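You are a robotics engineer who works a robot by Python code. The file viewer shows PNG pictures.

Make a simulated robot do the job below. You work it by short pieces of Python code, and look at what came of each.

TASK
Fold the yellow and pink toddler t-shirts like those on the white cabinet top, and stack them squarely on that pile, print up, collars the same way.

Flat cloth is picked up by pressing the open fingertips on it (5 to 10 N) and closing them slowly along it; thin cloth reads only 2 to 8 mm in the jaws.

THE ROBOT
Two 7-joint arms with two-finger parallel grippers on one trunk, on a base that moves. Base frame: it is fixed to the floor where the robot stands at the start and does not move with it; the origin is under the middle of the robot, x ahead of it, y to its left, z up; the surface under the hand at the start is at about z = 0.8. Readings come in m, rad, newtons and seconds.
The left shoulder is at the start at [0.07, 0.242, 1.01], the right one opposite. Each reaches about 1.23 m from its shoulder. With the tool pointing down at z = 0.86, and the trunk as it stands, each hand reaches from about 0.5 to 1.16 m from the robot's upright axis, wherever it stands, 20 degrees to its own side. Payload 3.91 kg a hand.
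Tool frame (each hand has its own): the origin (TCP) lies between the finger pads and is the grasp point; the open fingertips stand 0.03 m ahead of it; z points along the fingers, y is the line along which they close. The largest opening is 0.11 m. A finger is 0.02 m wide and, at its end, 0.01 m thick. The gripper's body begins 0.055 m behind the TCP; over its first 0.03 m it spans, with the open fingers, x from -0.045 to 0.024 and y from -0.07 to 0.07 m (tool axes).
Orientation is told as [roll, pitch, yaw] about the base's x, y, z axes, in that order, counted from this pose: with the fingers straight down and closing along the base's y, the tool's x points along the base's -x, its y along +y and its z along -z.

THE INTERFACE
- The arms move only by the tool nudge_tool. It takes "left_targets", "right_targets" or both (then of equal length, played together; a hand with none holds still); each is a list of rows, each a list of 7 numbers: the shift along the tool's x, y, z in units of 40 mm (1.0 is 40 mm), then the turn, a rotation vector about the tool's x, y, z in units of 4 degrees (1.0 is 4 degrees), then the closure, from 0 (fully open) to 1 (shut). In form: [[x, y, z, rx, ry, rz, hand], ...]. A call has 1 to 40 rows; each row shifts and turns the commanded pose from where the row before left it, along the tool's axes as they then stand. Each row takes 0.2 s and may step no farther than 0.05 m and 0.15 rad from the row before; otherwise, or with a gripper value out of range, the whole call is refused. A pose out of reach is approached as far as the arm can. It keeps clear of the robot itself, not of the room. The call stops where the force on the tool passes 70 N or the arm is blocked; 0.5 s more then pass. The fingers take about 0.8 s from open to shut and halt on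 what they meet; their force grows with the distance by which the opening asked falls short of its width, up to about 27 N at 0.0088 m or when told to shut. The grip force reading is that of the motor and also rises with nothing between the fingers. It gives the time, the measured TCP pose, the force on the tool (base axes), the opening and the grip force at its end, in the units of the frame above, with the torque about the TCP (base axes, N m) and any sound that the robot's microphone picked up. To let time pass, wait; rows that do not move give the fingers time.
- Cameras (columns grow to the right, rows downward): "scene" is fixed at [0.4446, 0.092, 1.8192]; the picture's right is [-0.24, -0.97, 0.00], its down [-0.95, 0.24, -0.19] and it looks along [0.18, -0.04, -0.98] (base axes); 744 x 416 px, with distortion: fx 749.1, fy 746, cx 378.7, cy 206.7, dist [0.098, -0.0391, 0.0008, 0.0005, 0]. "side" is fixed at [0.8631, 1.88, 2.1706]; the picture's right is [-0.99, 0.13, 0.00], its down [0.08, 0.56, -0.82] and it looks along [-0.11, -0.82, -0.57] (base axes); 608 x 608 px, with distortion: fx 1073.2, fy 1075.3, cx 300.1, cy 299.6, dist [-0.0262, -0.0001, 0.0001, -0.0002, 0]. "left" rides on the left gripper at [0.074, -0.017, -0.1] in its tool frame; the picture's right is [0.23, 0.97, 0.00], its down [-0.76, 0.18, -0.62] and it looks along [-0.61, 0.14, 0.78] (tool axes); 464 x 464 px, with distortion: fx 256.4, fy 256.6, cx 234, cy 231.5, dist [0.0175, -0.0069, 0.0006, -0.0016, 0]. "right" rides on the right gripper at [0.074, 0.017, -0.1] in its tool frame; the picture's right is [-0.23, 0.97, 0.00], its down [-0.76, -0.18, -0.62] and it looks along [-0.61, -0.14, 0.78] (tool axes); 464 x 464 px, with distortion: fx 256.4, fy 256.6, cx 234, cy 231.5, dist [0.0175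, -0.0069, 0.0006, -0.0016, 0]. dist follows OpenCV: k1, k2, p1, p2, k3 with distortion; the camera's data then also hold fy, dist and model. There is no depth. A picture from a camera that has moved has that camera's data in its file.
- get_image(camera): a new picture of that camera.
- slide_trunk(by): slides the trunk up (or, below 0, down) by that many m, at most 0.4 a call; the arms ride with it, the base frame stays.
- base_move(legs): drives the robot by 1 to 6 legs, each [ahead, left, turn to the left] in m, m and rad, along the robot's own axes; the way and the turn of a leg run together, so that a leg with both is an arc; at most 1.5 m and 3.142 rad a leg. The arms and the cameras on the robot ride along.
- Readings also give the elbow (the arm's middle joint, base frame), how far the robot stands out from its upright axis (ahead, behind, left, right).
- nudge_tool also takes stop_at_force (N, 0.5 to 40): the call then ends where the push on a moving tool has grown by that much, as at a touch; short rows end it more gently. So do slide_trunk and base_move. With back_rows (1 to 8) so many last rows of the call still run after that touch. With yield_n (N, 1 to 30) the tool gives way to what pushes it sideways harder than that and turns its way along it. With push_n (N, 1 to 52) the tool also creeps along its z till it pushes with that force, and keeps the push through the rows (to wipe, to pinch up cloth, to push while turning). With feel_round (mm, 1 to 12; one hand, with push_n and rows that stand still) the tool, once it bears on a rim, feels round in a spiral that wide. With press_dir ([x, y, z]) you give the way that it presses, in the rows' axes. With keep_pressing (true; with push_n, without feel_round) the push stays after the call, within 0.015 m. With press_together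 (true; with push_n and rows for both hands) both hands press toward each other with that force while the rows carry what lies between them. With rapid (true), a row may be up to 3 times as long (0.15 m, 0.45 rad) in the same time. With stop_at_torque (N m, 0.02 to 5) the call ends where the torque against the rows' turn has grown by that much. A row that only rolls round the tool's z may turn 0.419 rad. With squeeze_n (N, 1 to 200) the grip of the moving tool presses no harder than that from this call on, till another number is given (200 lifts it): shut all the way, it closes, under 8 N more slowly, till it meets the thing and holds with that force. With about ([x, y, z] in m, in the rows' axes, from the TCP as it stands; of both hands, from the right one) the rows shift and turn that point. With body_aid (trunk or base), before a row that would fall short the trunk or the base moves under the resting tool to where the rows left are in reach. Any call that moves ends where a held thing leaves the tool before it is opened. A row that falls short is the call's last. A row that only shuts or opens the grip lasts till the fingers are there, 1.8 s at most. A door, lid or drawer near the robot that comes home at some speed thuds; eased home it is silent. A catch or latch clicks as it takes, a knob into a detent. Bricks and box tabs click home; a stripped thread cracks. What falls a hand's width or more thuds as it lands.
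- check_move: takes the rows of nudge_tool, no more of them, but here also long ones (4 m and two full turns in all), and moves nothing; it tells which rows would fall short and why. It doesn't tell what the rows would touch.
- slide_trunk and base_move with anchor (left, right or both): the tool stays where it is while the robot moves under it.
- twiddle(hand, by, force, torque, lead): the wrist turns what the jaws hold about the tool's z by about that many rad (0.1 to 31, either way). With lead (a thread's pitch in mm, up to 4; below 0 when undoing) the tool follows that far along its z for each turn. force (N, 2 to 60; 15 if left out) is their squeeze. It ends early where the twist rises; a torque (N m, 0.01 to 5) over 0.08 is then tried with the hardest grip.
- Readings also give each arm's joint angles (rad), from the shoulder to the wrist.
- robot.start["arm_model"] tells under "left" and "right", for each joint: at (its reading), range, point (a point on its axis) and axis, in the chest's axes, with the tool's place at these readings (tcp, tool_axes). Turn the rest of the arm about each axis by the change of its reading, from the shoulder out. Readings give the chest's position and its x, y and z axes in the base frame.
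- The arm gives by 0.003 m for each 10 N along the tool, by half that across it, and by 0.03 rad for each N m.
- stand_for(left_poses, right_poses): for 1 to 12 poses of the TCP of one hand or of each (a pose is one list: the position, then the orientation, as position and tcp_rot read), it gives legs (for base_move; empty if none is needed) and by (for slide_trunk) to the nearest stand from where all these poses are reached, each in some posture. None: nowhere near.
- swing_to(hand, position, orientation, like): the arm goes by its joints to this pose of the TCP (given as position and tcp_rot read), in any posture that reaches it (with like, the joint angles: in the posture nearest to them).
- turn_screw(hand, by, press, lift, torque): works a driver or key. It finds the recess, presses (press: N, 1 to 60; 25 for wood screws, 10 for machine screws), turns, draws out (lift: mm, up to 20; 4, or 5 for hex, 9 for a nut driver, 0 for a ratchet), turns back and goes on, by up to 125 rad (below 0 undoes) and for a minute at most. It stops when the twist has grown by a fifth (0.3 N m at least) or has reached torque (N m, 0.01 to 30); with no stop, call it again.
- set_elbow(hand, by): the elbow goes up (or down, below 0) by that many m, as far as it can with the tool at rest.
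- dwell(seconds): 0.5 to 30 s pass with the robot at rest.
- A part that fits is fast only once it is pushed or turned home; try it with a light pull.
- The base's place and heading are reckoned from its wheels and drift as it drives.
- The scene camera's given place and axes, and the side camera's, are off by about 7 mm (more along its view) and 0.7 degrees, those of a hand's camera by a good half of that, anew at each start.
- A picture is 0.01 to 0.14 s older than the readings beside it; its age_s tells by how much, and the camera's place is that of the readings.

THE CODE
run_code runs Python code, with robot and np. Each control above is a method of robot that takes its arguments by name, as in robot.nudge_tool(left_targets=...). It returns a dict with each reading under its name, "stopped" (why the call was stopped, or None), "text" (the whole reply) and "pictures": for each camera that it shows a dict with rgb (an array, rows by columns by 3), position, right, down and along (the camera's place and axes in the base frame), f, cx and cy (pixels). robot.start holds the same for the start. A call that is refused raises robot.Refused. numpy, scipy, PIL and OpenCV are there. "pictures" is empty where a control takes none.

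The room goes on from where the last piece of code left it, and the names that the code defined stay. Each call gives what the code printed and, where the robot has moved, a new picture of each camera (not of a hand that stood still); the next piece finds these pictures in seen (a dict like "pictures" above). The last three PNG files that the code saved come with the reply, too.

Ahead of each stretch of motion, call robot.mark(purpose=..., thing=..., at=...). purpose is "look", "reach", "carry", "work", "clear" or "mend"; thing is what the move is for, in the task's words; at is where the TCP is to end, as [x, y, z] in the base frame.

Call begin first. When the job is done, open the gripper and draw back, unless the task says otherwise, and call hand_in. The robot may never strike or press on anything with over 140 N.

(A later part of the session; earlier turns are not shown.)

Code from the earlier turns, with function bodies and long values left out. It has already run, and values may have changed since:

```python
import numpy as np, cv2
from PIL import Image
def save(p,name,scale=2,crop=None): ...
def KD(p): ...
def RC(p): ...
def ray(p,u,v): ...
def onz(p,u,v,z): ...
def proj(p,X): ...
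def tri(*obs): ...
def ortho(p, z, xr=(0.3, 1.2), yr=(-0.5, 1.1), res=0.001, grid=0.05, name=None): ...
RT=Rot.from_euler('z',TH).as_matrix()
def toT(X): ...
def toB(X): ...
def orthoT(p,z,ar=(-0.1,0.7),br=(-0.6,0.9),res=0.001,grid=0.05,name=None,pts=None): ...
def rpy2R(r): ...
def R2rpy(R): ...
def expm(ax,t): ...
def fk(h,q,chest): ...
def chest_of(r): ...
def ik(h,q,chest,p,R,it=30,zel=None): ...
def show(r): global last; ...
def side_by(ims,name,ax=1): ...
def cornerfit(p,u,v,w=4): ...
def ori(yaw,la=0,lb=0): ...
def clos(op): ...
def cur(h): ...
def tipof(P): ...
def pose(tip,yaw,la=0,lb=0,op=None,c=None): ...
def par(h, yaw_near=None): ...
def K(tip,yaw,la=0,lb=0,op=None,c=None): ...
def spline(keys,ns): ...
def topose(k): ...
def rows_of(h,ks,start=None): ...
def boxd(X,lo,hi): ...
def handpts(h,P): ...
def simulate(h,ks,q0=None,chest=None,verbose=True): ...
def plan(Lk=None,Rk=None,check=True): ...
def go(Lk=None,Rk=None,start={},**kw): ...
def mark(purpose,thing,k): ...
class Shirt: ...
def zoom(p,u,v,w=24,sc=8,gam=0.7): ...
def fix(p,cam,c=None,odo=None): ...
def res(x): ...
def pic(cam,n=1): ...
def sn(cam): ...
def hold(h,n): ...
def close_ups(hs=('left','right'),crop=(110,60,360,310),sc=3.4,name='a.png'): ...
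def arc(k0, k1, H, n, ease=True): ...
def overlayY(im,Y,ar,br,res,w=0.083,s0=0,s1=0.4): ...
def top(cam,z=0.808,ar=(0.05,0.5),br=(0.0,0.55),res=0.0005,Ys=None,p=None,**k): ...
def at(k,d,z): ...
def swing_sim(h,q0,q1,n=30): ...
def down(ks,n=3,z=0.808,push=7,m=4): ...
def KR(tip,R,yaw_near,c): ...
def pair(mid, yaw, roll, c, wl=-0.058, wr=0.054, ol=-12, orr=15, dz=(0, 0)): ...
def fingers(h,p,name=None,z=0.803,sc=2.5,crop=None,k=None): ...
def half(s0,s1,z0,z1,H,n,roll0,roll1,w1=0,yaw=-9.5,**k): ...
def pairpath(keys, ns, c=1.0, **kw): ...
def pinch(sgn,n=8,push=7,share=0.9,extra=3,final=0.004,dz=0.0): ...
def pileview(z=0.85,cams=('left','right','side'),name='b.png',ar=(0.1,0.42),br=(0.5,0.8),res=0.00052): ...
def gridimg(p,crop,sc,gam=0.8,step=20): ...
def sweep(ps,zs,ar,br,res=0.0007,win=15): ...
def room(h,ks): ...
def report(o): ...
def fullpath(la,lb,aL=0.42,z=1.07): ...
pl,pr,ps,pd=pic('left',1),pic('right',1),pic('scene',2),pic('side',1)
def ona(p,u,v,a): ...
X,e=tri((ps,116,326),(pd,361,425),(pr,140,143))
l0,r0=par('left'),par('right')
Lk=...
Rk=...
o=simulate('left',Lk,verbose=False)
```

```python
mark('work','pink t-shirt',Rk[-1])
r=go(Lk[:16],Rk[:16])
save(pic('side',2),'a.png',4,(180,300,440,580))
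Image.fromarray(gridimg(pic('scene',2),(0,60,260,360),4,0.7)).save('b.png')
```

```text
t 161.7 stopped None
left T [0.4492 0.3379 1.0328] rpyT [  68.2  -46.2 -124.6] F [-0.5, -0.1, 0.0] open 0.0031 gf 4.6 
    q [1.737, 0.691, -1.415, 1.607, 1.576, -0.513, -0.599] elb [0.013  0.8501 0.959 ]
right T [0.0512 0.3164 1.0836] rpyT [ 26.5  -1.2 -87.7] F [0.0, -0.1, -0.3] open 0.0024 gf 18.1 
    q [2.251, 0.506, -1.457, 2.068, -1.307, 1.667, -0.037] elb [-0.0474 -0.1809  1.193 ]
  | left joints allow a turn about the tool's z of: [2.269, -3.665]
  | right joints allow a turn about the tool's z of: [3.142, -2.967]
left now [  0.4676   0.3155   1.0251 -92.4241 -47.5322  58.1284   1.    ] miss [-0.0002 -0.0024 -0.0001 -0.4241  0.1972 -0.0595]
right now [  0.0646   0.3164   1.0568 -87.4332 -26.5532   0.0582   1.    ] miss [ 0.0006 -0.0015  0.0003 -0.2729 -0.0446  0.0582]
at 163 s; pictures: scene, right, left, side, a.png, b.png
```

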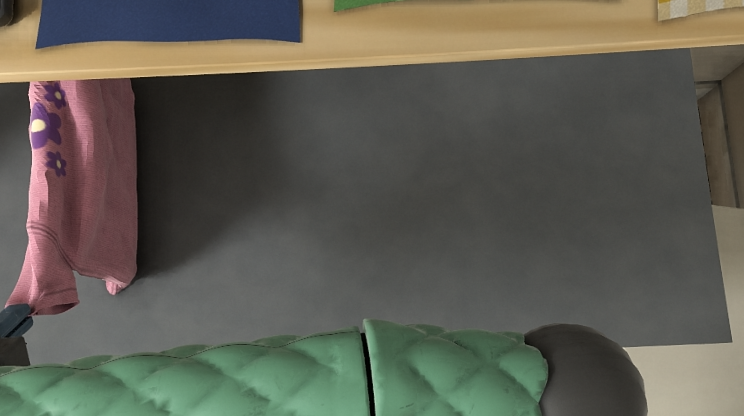

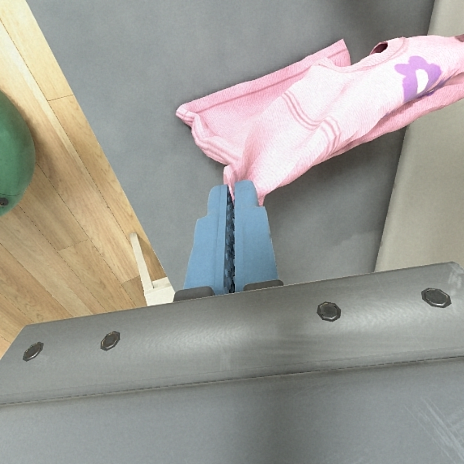

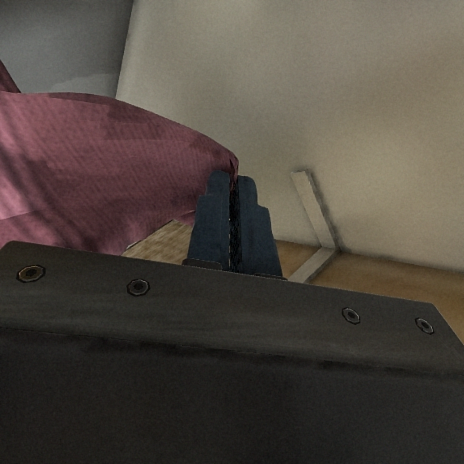

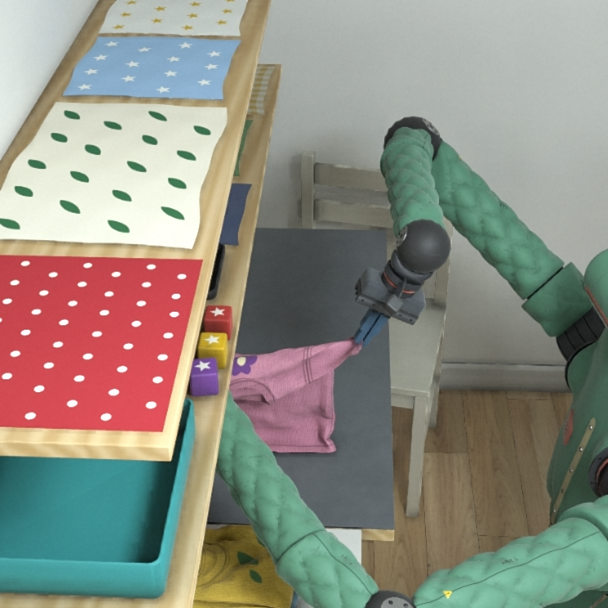

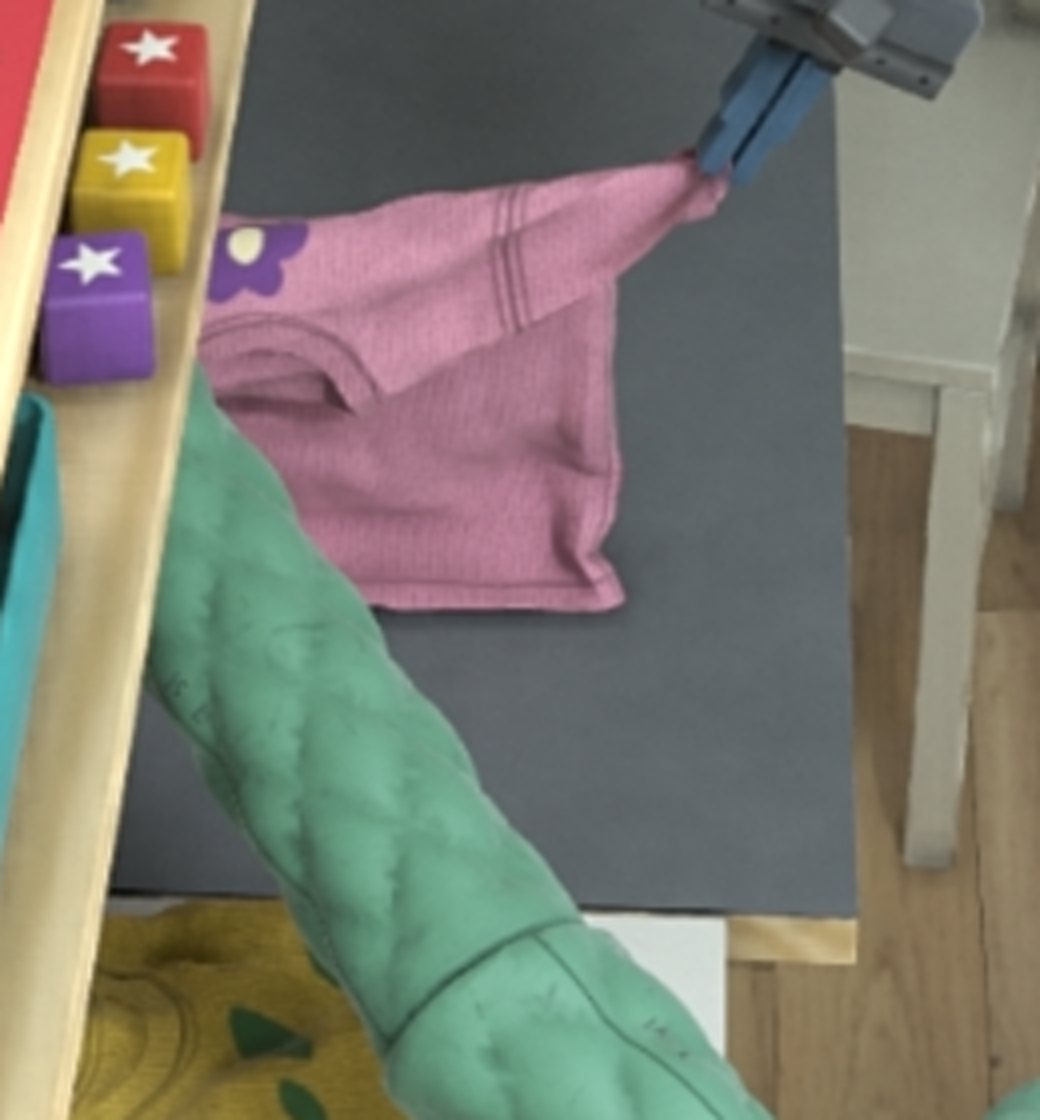

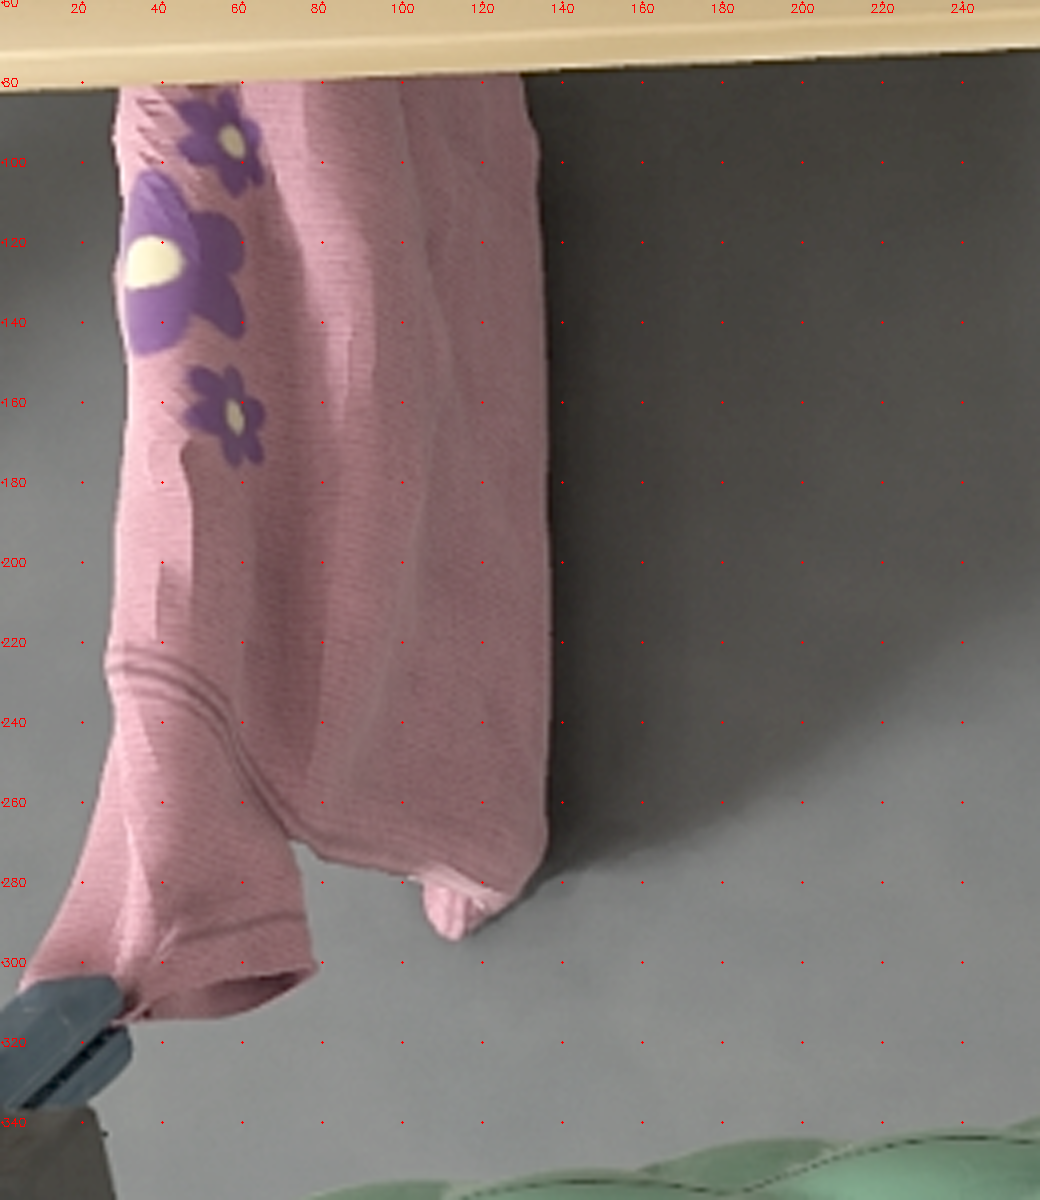

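```python
l0,r0=par('left'),par('right')
Lk=spline([l0,K((0.47,0.24,0.965),-92,-36,46,c=1),K((0.475,0.14,0.885),-94,-16,27,c=1),K((0.478,0.07,0.832),-98,0,12,c=1)],[5,6,6])
Rk=spline([r0,K((0.064,0.24,0.98),-86,-24,0,c=1),K((0.066,0.14,0.89),-82,-18,0,c=1),K((0.068,0.07,0.832),-78,-14,0,c=1)],[5,6,6])
plan(Lk,Rk,check=True); o=simulate('left',Lk,verbose=False); print(report(o))
r=go(Lk,Rk)
Image.fromarray(top('scene',0.81,(0,0.45),(-0.1,0.5),0.0005)).save('a.png')
side_by([top('left',0.81,(0,0.55),(-0.1,0.45),0.0007),top('right',0.81,(0,0.55),(-0.1,0.45),0.0007)],'b.png')
```

```text
left 17 rows; max step 0.023 m 0.085 rad
left shelf 0.046 (row 0) table 0.097 ikerr 0.0000 q [ 1.78 -0.1  -1.64  0.68  1.92 -1.52 -0.92] elbow [0.1  0.44 0.99]
right 17 rows; max step 0.024 m 0.024 rad
right shelf 0.183 (row 0) table 0.098 ikerr 0.0000 q [ 1.98  1.05 -1.62  2.35 -1.45  1.58 -0.48] elbow [-0.15 -0.4   1.  ]
hand-hand 0.189 (row 16)
every row is in reach
shelf 0.046 table 0.097 pile 0.059
t 167.3 stopped None
left T [0.478  0.0765 0.862 ] rpyT [  1.5 -11.9 -98. ] F [-0.3, 0.1, 0.5] open 0.0031 gf 5.3 
    q [1.785, -0.077, -1.616, 0.724, 1.899, -1.531, -0.888] elb [0.1017 0.4547 0.993 ]
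right T [0.0611 0.0706 0.8616] rpyT [ 13.8  -2.9 -78.4] F [0.1, 0.1, -0.4] open 0.0024 gf 17.7 
    q [1.984, 1.045, -1.607, 2.368, -1.445, 1.587, -0.463] elb [-0.1489 -0.3984  1.001 ]
  | left joints allow a turn about the tool's z of: [2.094, -4.014]
  | right joints allow a turn about the tool's z of: [3.491, -2.443]
left now [  0.4779   0.0703   0.8327 -97.8746   0.1786  12.0076   1.    ] miss [-0.0001  0.0003  0.0007  0.1254  0.1786  0.0076]
right now [  0.0684   0.0706   0.8325 -78.081  -14.1081   0.0376   1.    ] miss [ 0.0004  0.0006  0.0005 -0.081  -0.1081  0.0376]
at 167 s; pictures: scene, right, left, side, a.png, b.png
```

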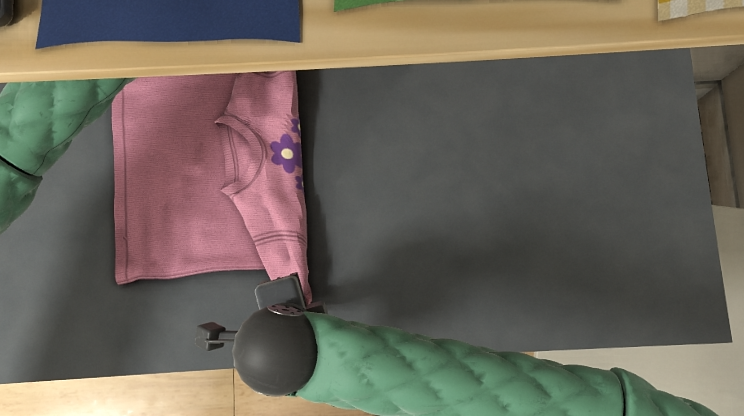

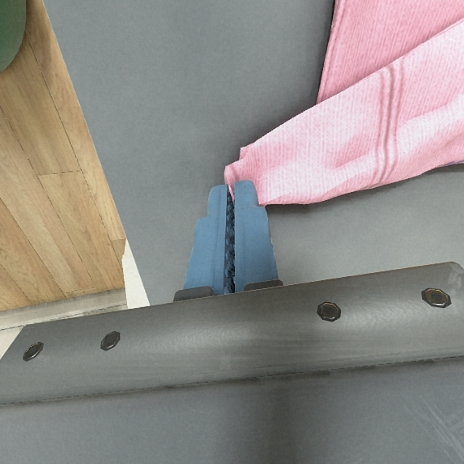

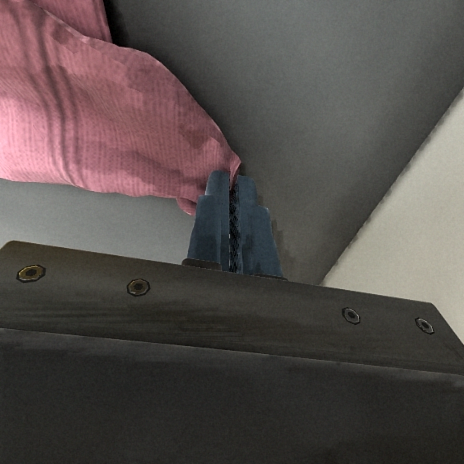

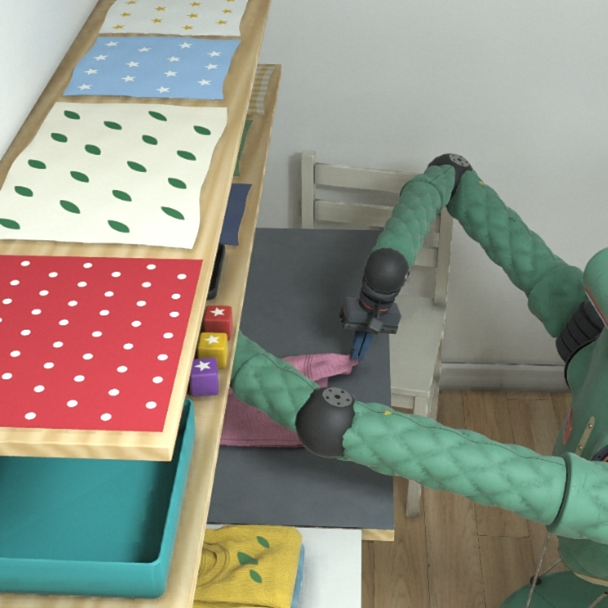

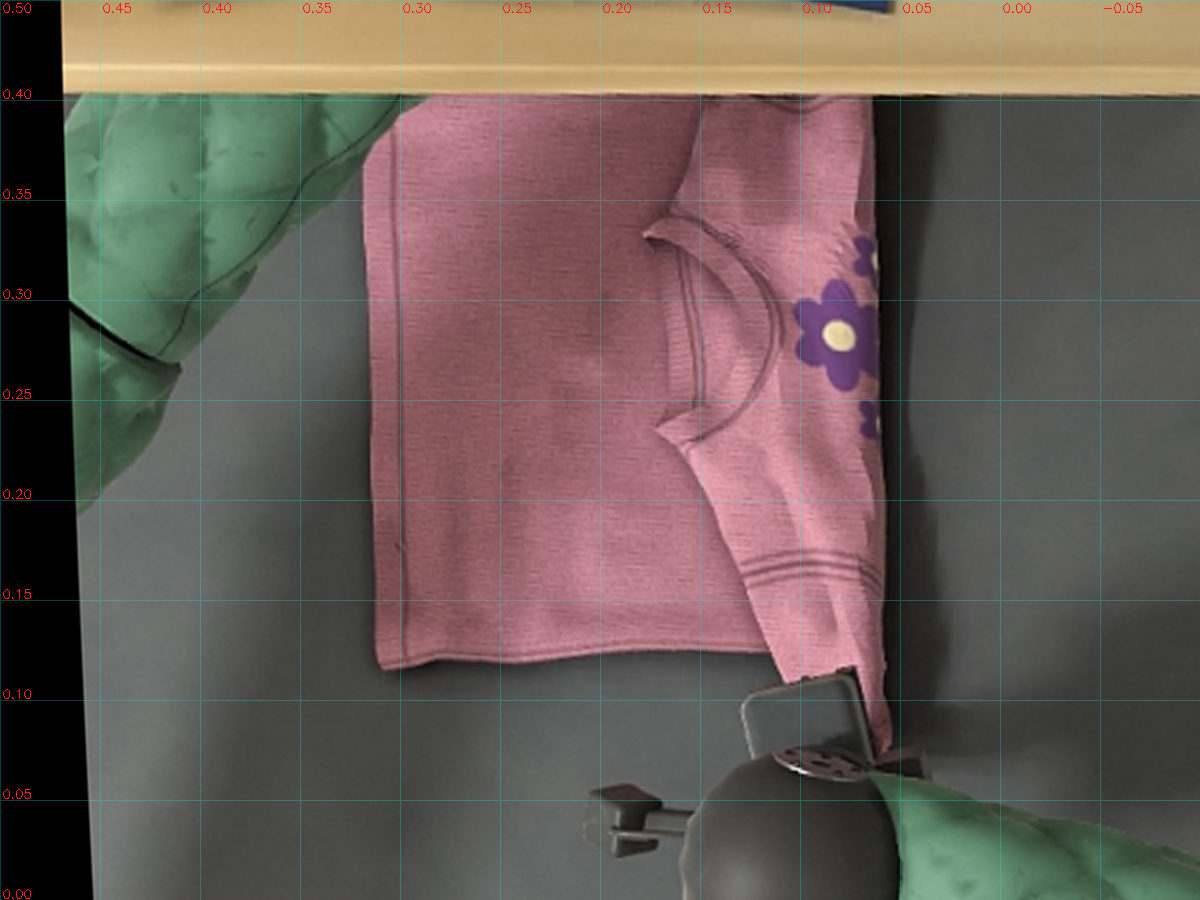

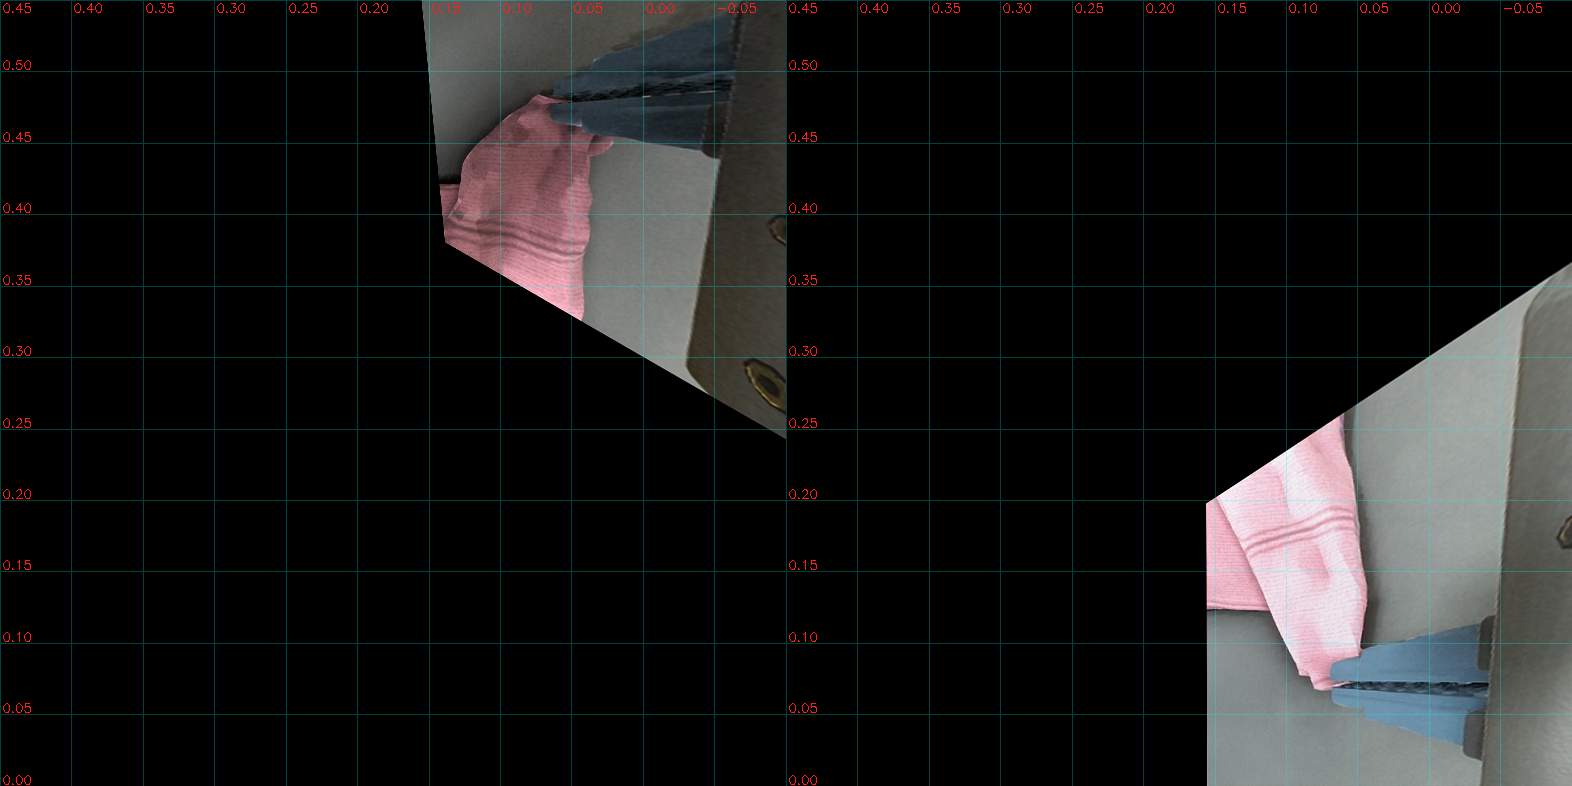

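```python
import inspect
print(par('left'),par('right'))
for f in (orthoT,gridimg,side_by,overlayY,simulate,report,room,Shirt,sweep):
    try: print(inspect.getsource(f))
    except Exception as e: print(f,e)
ims=[top(c,0.808,(0.0,0.55),(-0.15,0.4),0.0007) for c in('scene','side')]
side_by(ims,'a.png')
side_by([pic('left',1)['rgb'],pic('right',1)['rgb']],'b.png')
side_by([pic('scene',1)['rgb']],'c.png')
```

```text
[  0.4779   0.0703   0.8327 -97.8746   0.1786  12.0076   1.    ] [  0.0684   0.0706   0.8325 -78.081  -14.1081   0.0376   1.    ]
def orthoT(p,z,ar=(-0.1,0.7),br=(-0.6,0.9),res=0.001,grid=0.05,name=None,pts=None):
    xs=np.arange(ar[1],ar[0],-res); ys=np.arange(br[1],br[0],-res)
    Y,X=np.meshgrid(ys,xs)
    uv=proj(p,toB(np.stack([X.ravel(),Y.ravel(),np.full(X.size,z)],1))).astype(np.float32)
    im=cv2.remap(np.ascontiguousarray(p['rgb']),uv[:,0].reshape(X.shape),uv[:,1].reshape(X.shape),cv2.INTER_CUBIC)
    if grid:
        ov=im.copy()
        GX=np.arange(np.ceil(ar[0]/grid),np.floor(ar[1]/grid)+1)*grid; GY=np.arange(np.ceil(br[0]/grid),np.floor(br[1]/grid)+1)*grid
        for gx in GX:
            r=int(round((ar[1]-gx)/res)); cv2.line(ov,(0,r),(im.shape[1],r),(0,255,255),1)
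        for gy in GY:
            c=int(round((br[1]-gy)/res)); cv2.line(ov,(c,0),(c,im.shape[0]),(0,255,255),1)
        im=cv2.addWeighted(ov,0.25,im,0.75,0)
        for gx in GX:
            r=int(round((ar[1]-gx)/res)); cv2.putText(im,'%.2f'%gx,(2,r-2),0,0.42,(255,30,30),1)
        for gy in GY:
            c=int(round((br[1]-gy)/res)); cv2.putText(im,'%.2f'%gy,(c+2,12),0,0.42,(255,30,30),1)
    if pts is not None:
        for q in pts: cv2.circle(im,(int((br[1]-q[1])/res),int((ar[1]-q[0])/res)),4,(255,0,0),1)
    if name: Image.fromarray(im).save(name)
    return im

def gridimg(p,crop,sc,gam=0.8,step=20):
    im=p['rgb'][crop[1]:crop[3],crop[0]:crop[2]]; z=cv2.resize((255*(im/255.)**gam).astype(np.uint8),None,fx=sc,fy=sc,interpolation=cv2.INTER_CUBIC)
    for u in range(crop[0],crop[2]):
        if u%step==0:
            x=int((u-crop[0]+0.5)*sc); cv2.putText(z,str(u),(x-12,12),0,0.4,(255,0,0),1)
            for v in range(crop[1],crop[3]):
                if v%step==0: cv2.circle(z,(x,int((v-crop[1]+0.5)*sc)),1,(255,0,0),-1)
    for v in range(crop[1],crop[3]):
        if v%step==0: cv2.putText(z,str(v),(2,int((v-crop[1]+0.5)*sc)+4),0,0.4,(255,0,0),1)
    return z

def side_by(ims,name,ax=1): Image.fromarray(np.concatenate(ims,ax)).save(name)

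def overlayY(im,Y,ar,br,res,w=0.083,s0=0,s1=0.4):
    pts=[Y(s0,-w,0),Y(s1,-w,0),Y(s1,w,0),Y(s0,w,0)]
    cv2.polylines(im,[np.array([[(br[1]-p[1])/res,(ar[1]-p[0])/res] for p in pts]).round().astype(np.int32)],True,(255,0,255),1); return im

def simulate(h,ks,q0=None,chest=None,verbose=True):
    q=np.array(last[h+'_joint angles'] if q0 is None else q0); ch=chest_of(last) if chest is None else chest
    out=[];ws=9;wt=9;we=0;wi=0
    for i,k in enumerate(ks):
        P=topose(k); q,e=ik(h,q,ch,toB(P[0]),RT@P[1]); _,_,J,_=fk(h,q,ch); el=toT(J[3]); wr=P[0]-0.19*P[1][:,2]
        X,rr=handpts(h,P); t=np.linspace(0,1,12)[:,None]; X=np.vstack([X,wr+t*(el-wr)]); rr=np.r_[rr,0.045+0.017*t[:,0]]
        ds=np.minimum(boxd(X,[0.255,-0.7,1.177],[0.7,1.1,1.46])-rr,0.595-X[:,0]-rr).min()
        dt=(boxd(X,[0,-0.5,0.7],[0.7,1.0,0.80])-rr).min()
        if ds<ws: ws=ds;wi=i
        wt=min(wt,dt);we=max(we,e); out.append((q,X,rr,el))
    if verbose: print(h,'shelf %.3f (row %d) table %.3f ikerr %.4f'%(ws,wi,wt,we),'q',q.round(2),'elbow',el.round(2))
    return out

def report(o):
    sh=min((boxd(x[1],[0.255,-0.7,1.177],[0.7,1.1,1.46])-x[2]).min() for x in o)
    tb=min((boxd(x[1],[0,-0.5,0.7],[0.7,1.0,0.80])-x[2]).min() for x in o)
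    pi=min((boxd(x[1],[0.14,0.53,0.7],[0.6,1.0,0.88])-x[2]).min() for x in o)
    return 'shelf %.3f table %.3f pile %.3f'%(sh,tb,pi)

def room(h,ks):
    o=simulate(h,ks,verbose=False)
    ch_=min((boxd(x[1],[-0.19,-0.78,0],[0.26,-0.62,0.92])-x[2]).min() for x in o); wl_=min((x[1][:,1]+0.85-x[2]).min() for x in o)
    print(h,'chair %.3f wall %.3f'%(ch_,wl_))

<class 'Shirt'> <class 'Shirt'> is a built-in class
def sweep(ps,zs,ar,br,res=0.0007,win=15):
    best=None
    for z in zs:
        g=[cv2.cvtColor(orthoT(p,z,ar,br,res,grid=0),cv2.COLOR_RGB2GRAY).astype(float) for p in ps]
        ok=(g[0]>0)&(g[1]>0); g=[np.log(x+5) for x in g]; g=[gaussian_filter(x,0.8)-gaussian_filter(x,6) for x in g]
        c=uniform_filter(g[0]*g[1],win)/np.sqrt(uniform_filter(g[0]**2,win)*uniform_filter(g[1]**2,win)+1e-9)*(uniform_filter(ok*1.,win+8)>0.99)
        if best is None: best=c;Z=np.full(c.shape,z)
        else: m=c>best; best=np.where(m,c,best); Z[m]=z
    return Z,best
at 167 s; pictures: a.png, b.png, c.png
```

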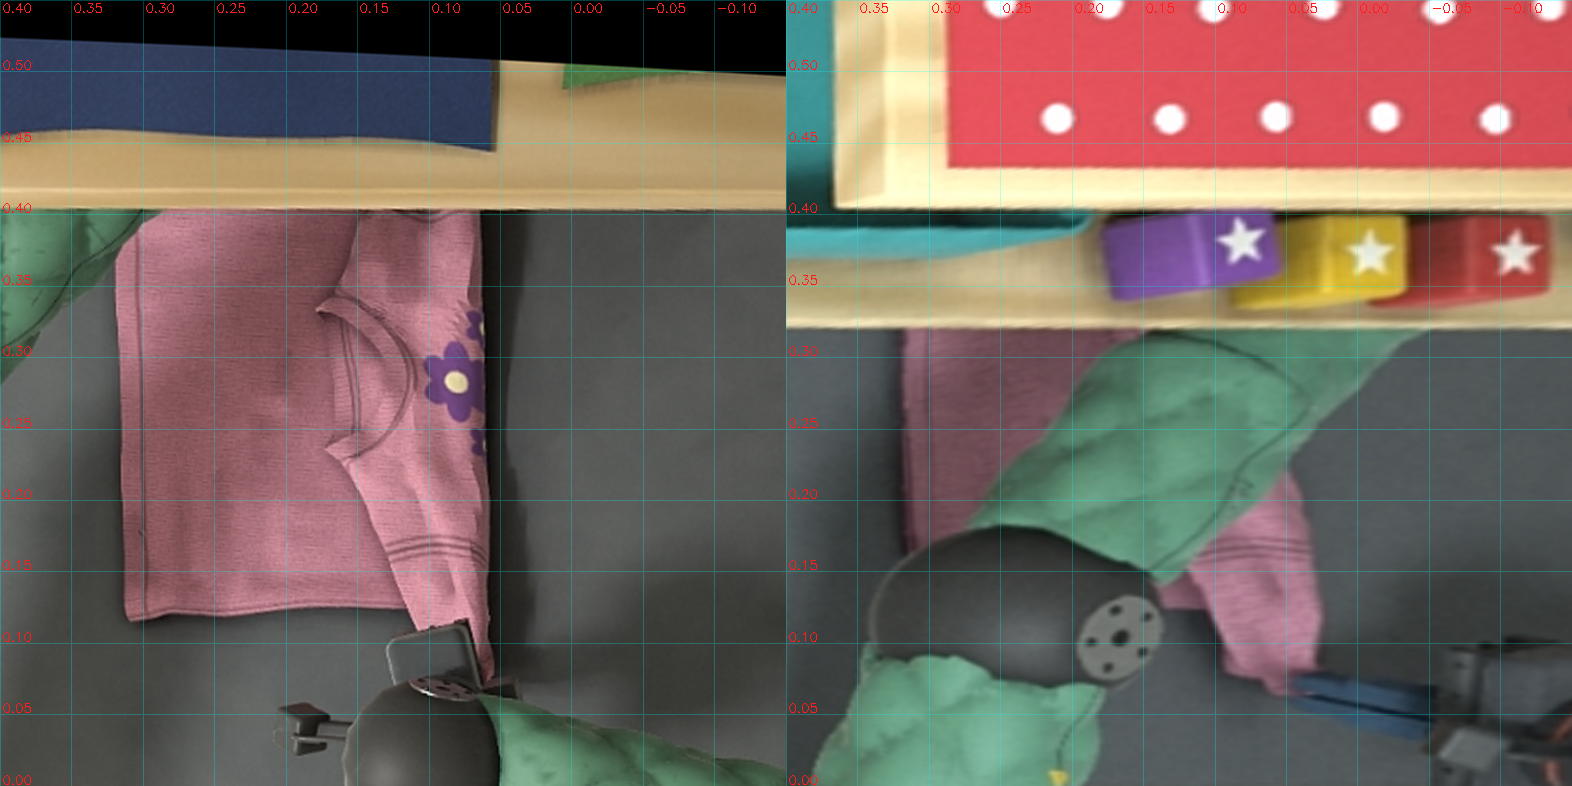

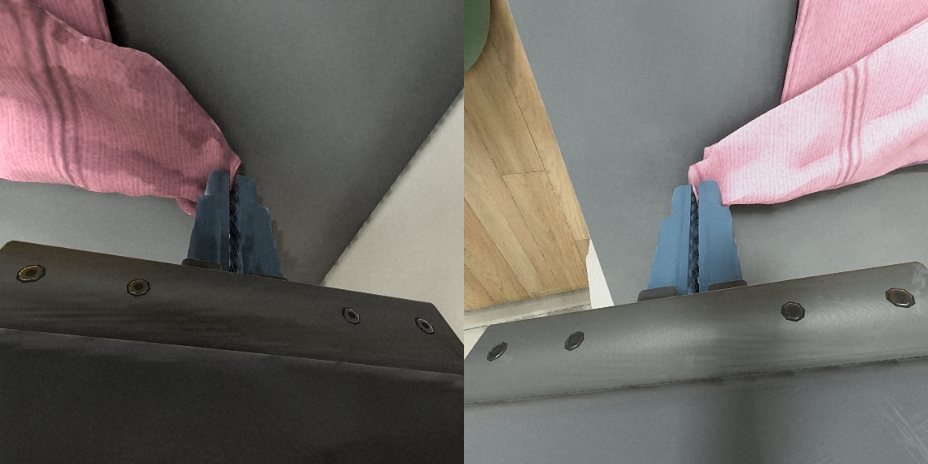

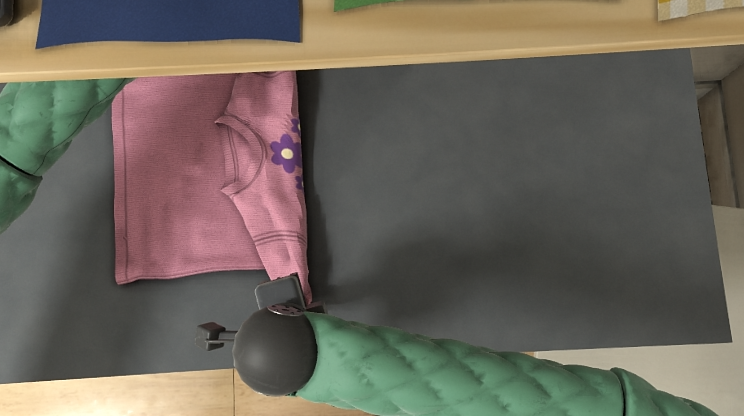

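```python
kl,kr=par('left'),par('right')
L1=K([0.478,0.070,0.818],-98,0,12,c=1); R1=K([0.068,0.071,0.818],-78,-14,0,c=1)
L2=K([0.480,0.070,0.820],-98,0,12,op=0.025); R2=K([0.066,0.071,0.820],-78,-14,0,op=0.025)
L3=K([0.470,0.080,0.852],-88,0,11,op=0.035); R3=K([0.075,0.080,0.852],-68,-13,0,op=0.035)
L4=K([0.368,0.160,0.858],-12,0,4,op=0.04); R4=K([0.195,0.150,0.858],8,-5,0,op=0.04)
Lk=spline([kl,L1,L2,L3,L4],[2,3,3,14]); Rk=spline([kr,R1,R2,R3,R4],[2,3,3,14])
plan(Lk,Rk)
L5=K([0.368,0.160,0.808],-12,0,4,op=0.04); R5=K([0.195,0.150,0.808],8,-5,0,op=0.04)
for lb in(-20,-10,0,10):
    L6=K([0.368,-0.05,0.815],5,0,lb,c=1); R6=K([0.195,-0.05,0.815],-10,-5,lb,c=1)
    Lq=np.vstack([Lk[::2],[L5],arc(L5,L6,0.05,12)]); Rq=np.vstack([Rk[::2],[R5],arc(R5,R6,0.05,12)])
    print('lb',lb); plan(Lq,Rq)
```

```text
left 22 rows; max step 0.016 m 0.123 rad
left shelf 0.050 (row 21) table 0.091 ikerr 0.0000 q [ 1.94  0.18 -1.77  1.25  1.99 -1.5   0.83] elbow [0.09 0.59 1.07]
right 22 rows; max step 0.016 m 0.123 rad
right shelf 0.077 (row 21) table 0.084 ikerr 0.0000 q [ 1.88  0.76 -1.55  1.97 -1.36  1.67 -2.07] elbow [-0.03 -0.3   1.  ]
hand-hand 0.035 (row 21)
every row is in reach
lb -20
left 24 rows; max step 0.052 m 0.232 rad
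left shelf 0.048 (row 17) table 0.074 ikerr 0.1153 q [ 1.81 -0.38 -1.77  0.44  1.71 -1.9   0.95] elbow [0.06 0.29 0.99]
right 24 rows; max step 0.052 m 0.232 rad
right shelf 0.077 (row 17) table 0.073 ikerr 0.0001 q [ 1.75  1.19 -1.51  1.97 -1.24  1.45 -2.18] elbow [-0.2  -0.44  0.92]
hand-hand 0.031 (row 23)
left hand would fall short: row 22, 23, 24 (row 22: joint 2 at its end (1 is at the shoulder); short by 0.008 m and 0.017 rad; no clear posture reaches the last pose from here; it does with the base 0.1 m ahead and 0.0 to the left; it does with the tool turned by [-0.052, -0.489, -0.175] rad about the base axes; with body_aid the robot looks for a place from which the rows are in reach)
lb -10
left 24 rows; max step 0.052 m 0.232 rad
left shelf 0.046 (row 17) table 0.083 ikerr 0.0001 q [ 1.88 -0.37 -1.89  0.62  1.98 -1.7   1.03] elbow [0.05 0.3  1.02]
right 24 rows; max step 0.052 m 0.232 rad
right shelf 0.075 (row 17) table 0.084 ikerr 0.0001 q [ 1.81  1.14 -1.55  1.98 -1.34  1.56 -2.11] elbow [-0.18 -0.43  0.94]
hand-hand 0.034 (row 15)
every row is in reach
lb 0
left 24 rows; max step 0.052 m 0.232 rad
left shelf 0.046 (row 17) table 0.083 ikerr 0.0001 q [ 1.88 -0.26 -1.82  0.77  2.01 -1.56  1.09] elbow [0.07 0.35 1.03]
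right 24 rows; max step 0.052 m 0.232 rad
right shelf 0.075 (row 17) table 0.084 ikerr 0.0001 q [ 1.85  1.09 -1.6   2.   -1.44  1.67 -2.06] elbow [-0.15 -0.42  0.95]
hand-hand 0.034 (row 15)
every row is in reach
lb 10
left 24 rows; max step 0.052 m 0.232 rad
left shelf 0.047 (row 17) table 0.083 ikerr 0.0001 q [ 1.86 -0.16 -1.76  0.9   2.03 -1.41  1.12] elbow [0.09 0.4  1.02]
right 24 rows; max step 0.052 m 0.232 rad
right shelf 0.075 (row 17) table 0.084 ikerr 0.0001 q [ 1.89  1.03 -1.66  2.01 -1.52  1.77 -2.02] elbow [-0.13 -0.4   0.97]
hand-hand 0.034 (row 15)
every row is in reach
at 167 s; pictures: scene, side
```

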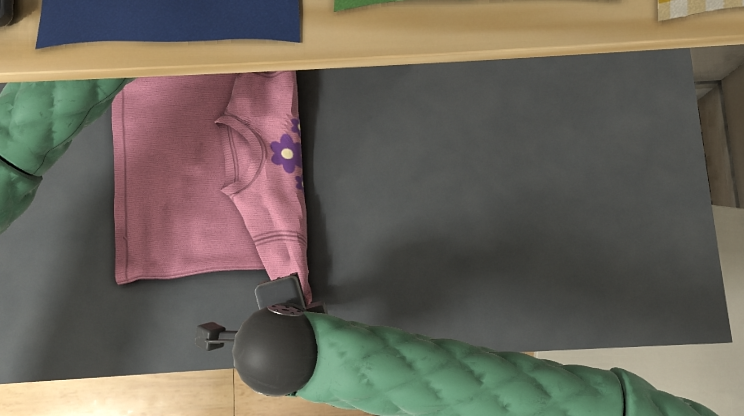

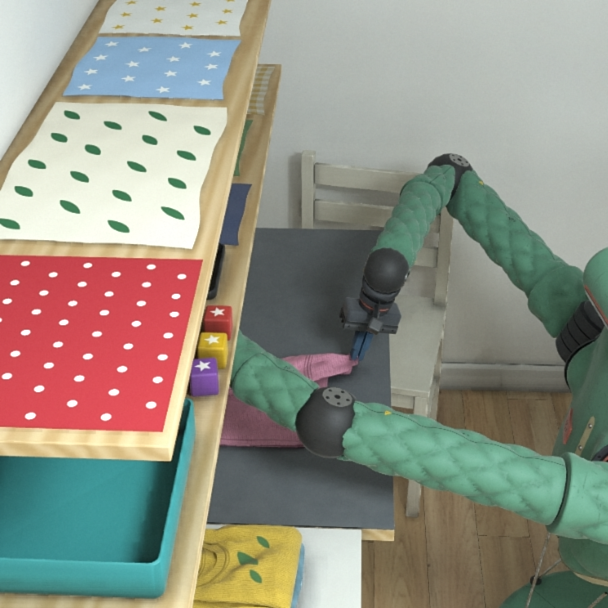

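```python
L4=K([0.370,0.158,0.856],-12,0,4,op=0.04); R4=K([0.192,0.148,0.856],8,-8,0,op=0.04)
Lk=spline([kl,L1,L2,L3,L4],[2,3,3,13]); Rk=spline([kr,R1,R2,R3,R4],[2,3,3,13])
plan(Lk,Rk,False)
mark('reach','shoulders of the pink t-shirt',R4)
go(Lk,Rk)
ims=[top(c,0.812,(0.03,0.53),(-0.02,0.33),0.00065) for c in('scene','left','right')]
side_by(ims,'a.png')
```

```text
left 21 rows; max step 0.016 m 0.135 rad
left shelf 0.052 (row 20) table 0.091 ikerr 0.0000 q [ 1.94  0.18 -1.77  1.24  1.99 -1.5   0.83] elbow [0.09 0.59 1.07]
right 21 rows; max step 0.016 m 0.135 rad
right shelf 0.089 (row 20) table 0.084 ikerr 0.0001 q [ 1.89  0.77 -1.56  2.   -1.4   1.64 -2.05] elbow [-0.03 -0.31  1.  ]
hand-hand 0.046 (row 20)
t 172.0 stopped None
left T [0.37   0.1608 0.8857] rpyT [ -3.9  -0.8 -11.9] F [0.0, 0.0, 0.3] open 0.0403 gf 0.0 
    q [1.969, 0.173, -1.801, 1.262, 2.019, -1.482, 0.833] elb [0.0781 0.5906 1.082 ]
right T [0.1879 0.148  0.8858] rpyT [-0.9 -8.1  8.4] F [0.0, -0.2, 0.2] open 0.0403 gf 0.0 
    q [1.897, 0.789, -1.559, 2.021, -1.398, 1.635, -2.054] elb [-0.0417 -0.308   1.012 ]
  | left joints allow a turn about the tool's z of: [3.84, -2.443]
  | right joints allow a turn about the tool's z of: [5.061, -0.873]
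left now [  0.37     0.1587   0.8558 -11.9418   0.0207   3.9777   0.6364] miss [ 0.      0.0007 -0.0002  0.0582  0.0207 -0.0223]
right now [ 0.1921  0.1481  0.8561  8.3034 -8.1259 -0.2656  0.6364] miss [ 0.0001  0.0001  0.0001  0.3034 -0.1259 -0.2656]
at 172 s; pictures: scene, right, left, side, a.png
```

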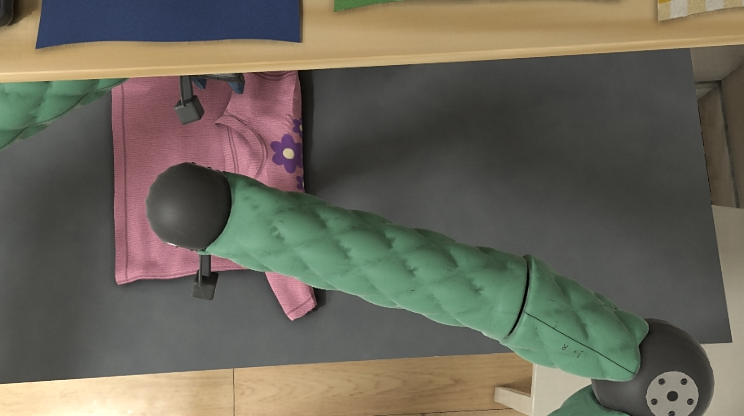

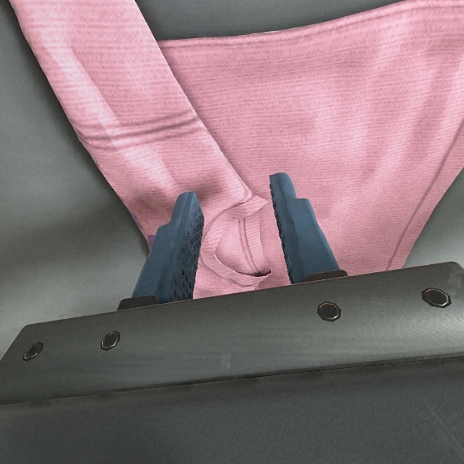

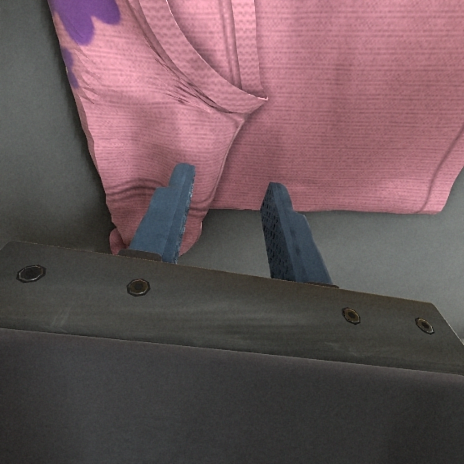

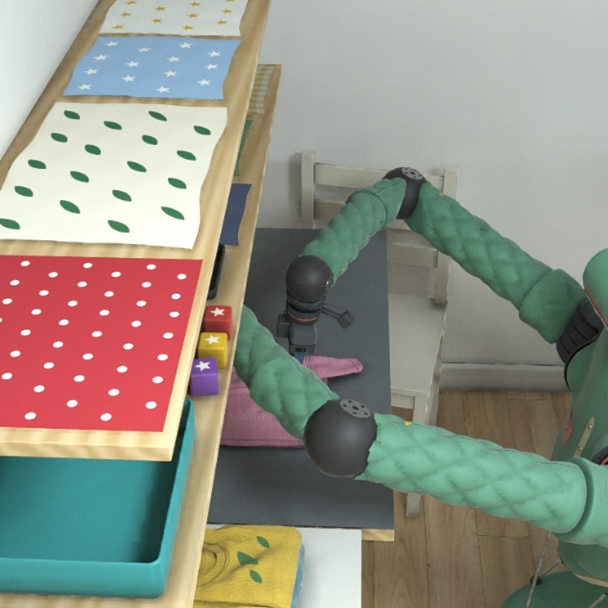

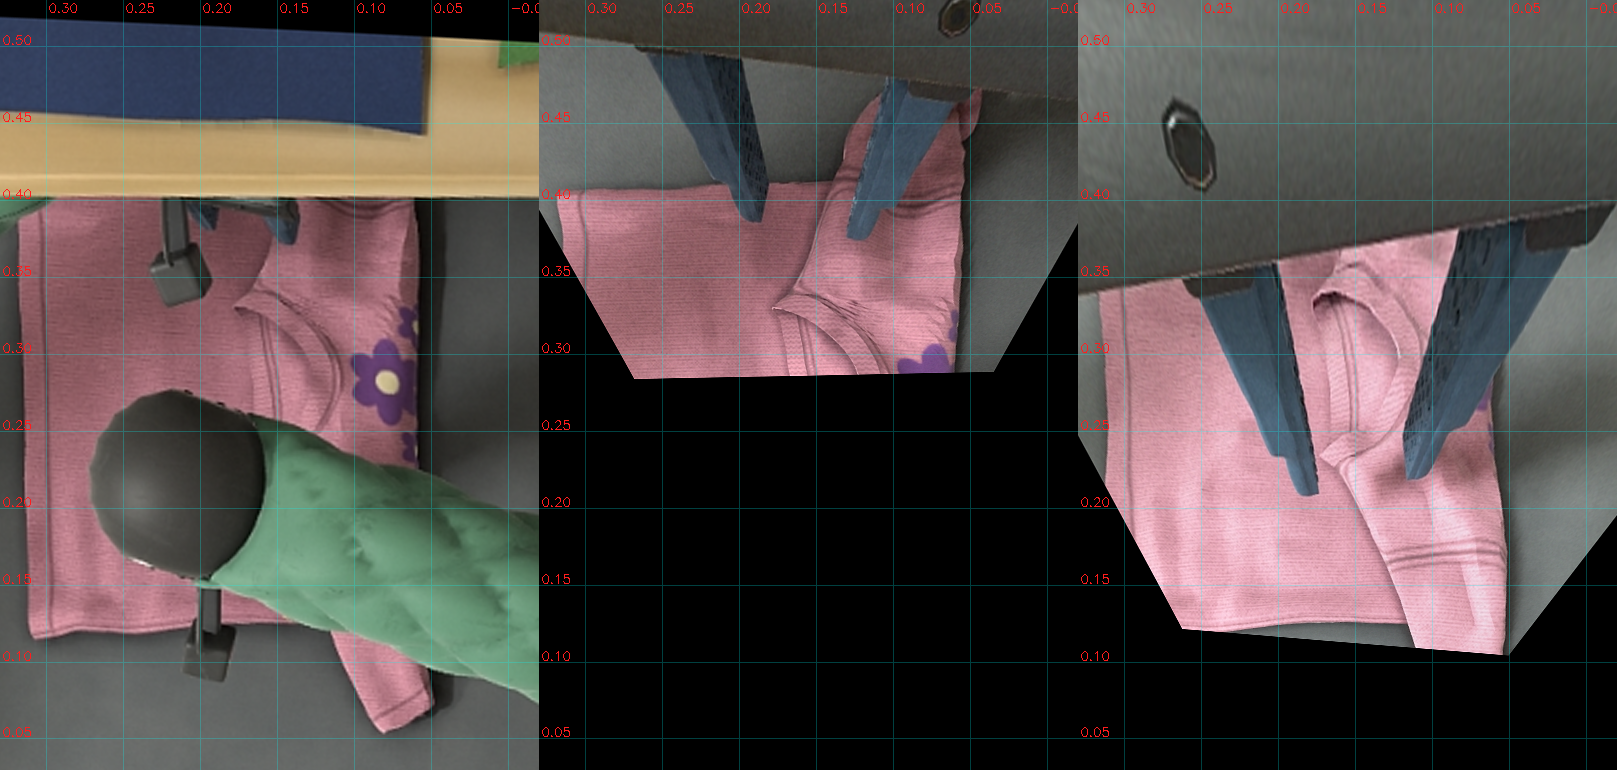

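```python
from scipy.ndimage import gaussian_filter, uniform_filter
pl,pr,ps_=pic('left',3),pic('right',3),pic('scene',3)
import matplotlib
def hm(ps,ar,br,zs=np.arange(0.798,0.845,0.001),res=0.0006,win=21):
    Z,b=sweep(ps,zs,ar,br,res,win)
    im=orthoT(ps[0],0.812,ar,br,res)
    st=int(0.015/res)
    im=cv2.resize(im,None,fx=1.8,fy=1.8)
    for r in range(st//2,Z.shape[0],st):
        for c in range(st//2,Z.shape[1],st):
            if b[r,c]>0.55: cv2.putText(im,'%d'%round((Z[r,c]-0.8)*1000),(int(c*1.8)-6,int(r*1.8)+4),0,0.45,(0,0,0),1)
    return im
side_by([hm([pl,ps_],(0.26,0.44),(0.03,0.32)),hm([pl,pr],(0.26,0.44),(0.03,0.32))],'a.png',0)
side_by([hm([pr,ps_],(0.08,0.36),(0.03,0.32))],'b.png',0)
side_by([fingers('left',pl,z=0.81,sc=3,crop=(110,60,360,310)),fingers('right',pr,z=0.81,sc=3,crop=(110,60,360,310))],'c.png')
```

```text
Traceback (most recent call last):
  File "code72", line 4, in <module>
    import matplotlib
ModuleNotFoundError: No module named 'matplotlib'
at 172 s; pictures: none, as the robot has not moved
```

```python
def hm(ps,ar,br,zs=np.arange(0.798,0.845,0.001),res=0.0006,win=21,z0=0.812):
    Z,b=sweep(ps,zs,ar,br,res,win)
    im=orthoT(ps[0],z0,ar,br,res)
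    st=int(0.015/res)
    im=cv2.resize(im,None,fx=1.8,fy=1.8)
    for r in range(st//2,Z.shape[0],st):
        for c in range(st//2,Z.shape[1],st):
            if b[r,c]>0.55: cv2.putText(im,'%d'%round((Z[r,c]-0.8)*1000),(int(c*1.8)-6,int(r*1.8)+4),0,0.45,(0,0,0),1)
    return im
side_by([hm([pl,ps_],(0.26,0.44),(0.03,0.32)),hm([pl,pr],(0.26,0.44),(0.03,0.32))],'a.png',0)
side_by([hm([pr,ps_],(0.08,0.36),(0.03,0.32))],'b.png',0)
side_by([fingers('left',pl,z=0.81,sc=3,crop=(110,60,360,310)),fingers('right',pr,z=0.81,sc=3,crop=(110,60,360,310))],'c.png')
```

```text
at 172 s; pictures: a.png, b.png, c.png
```

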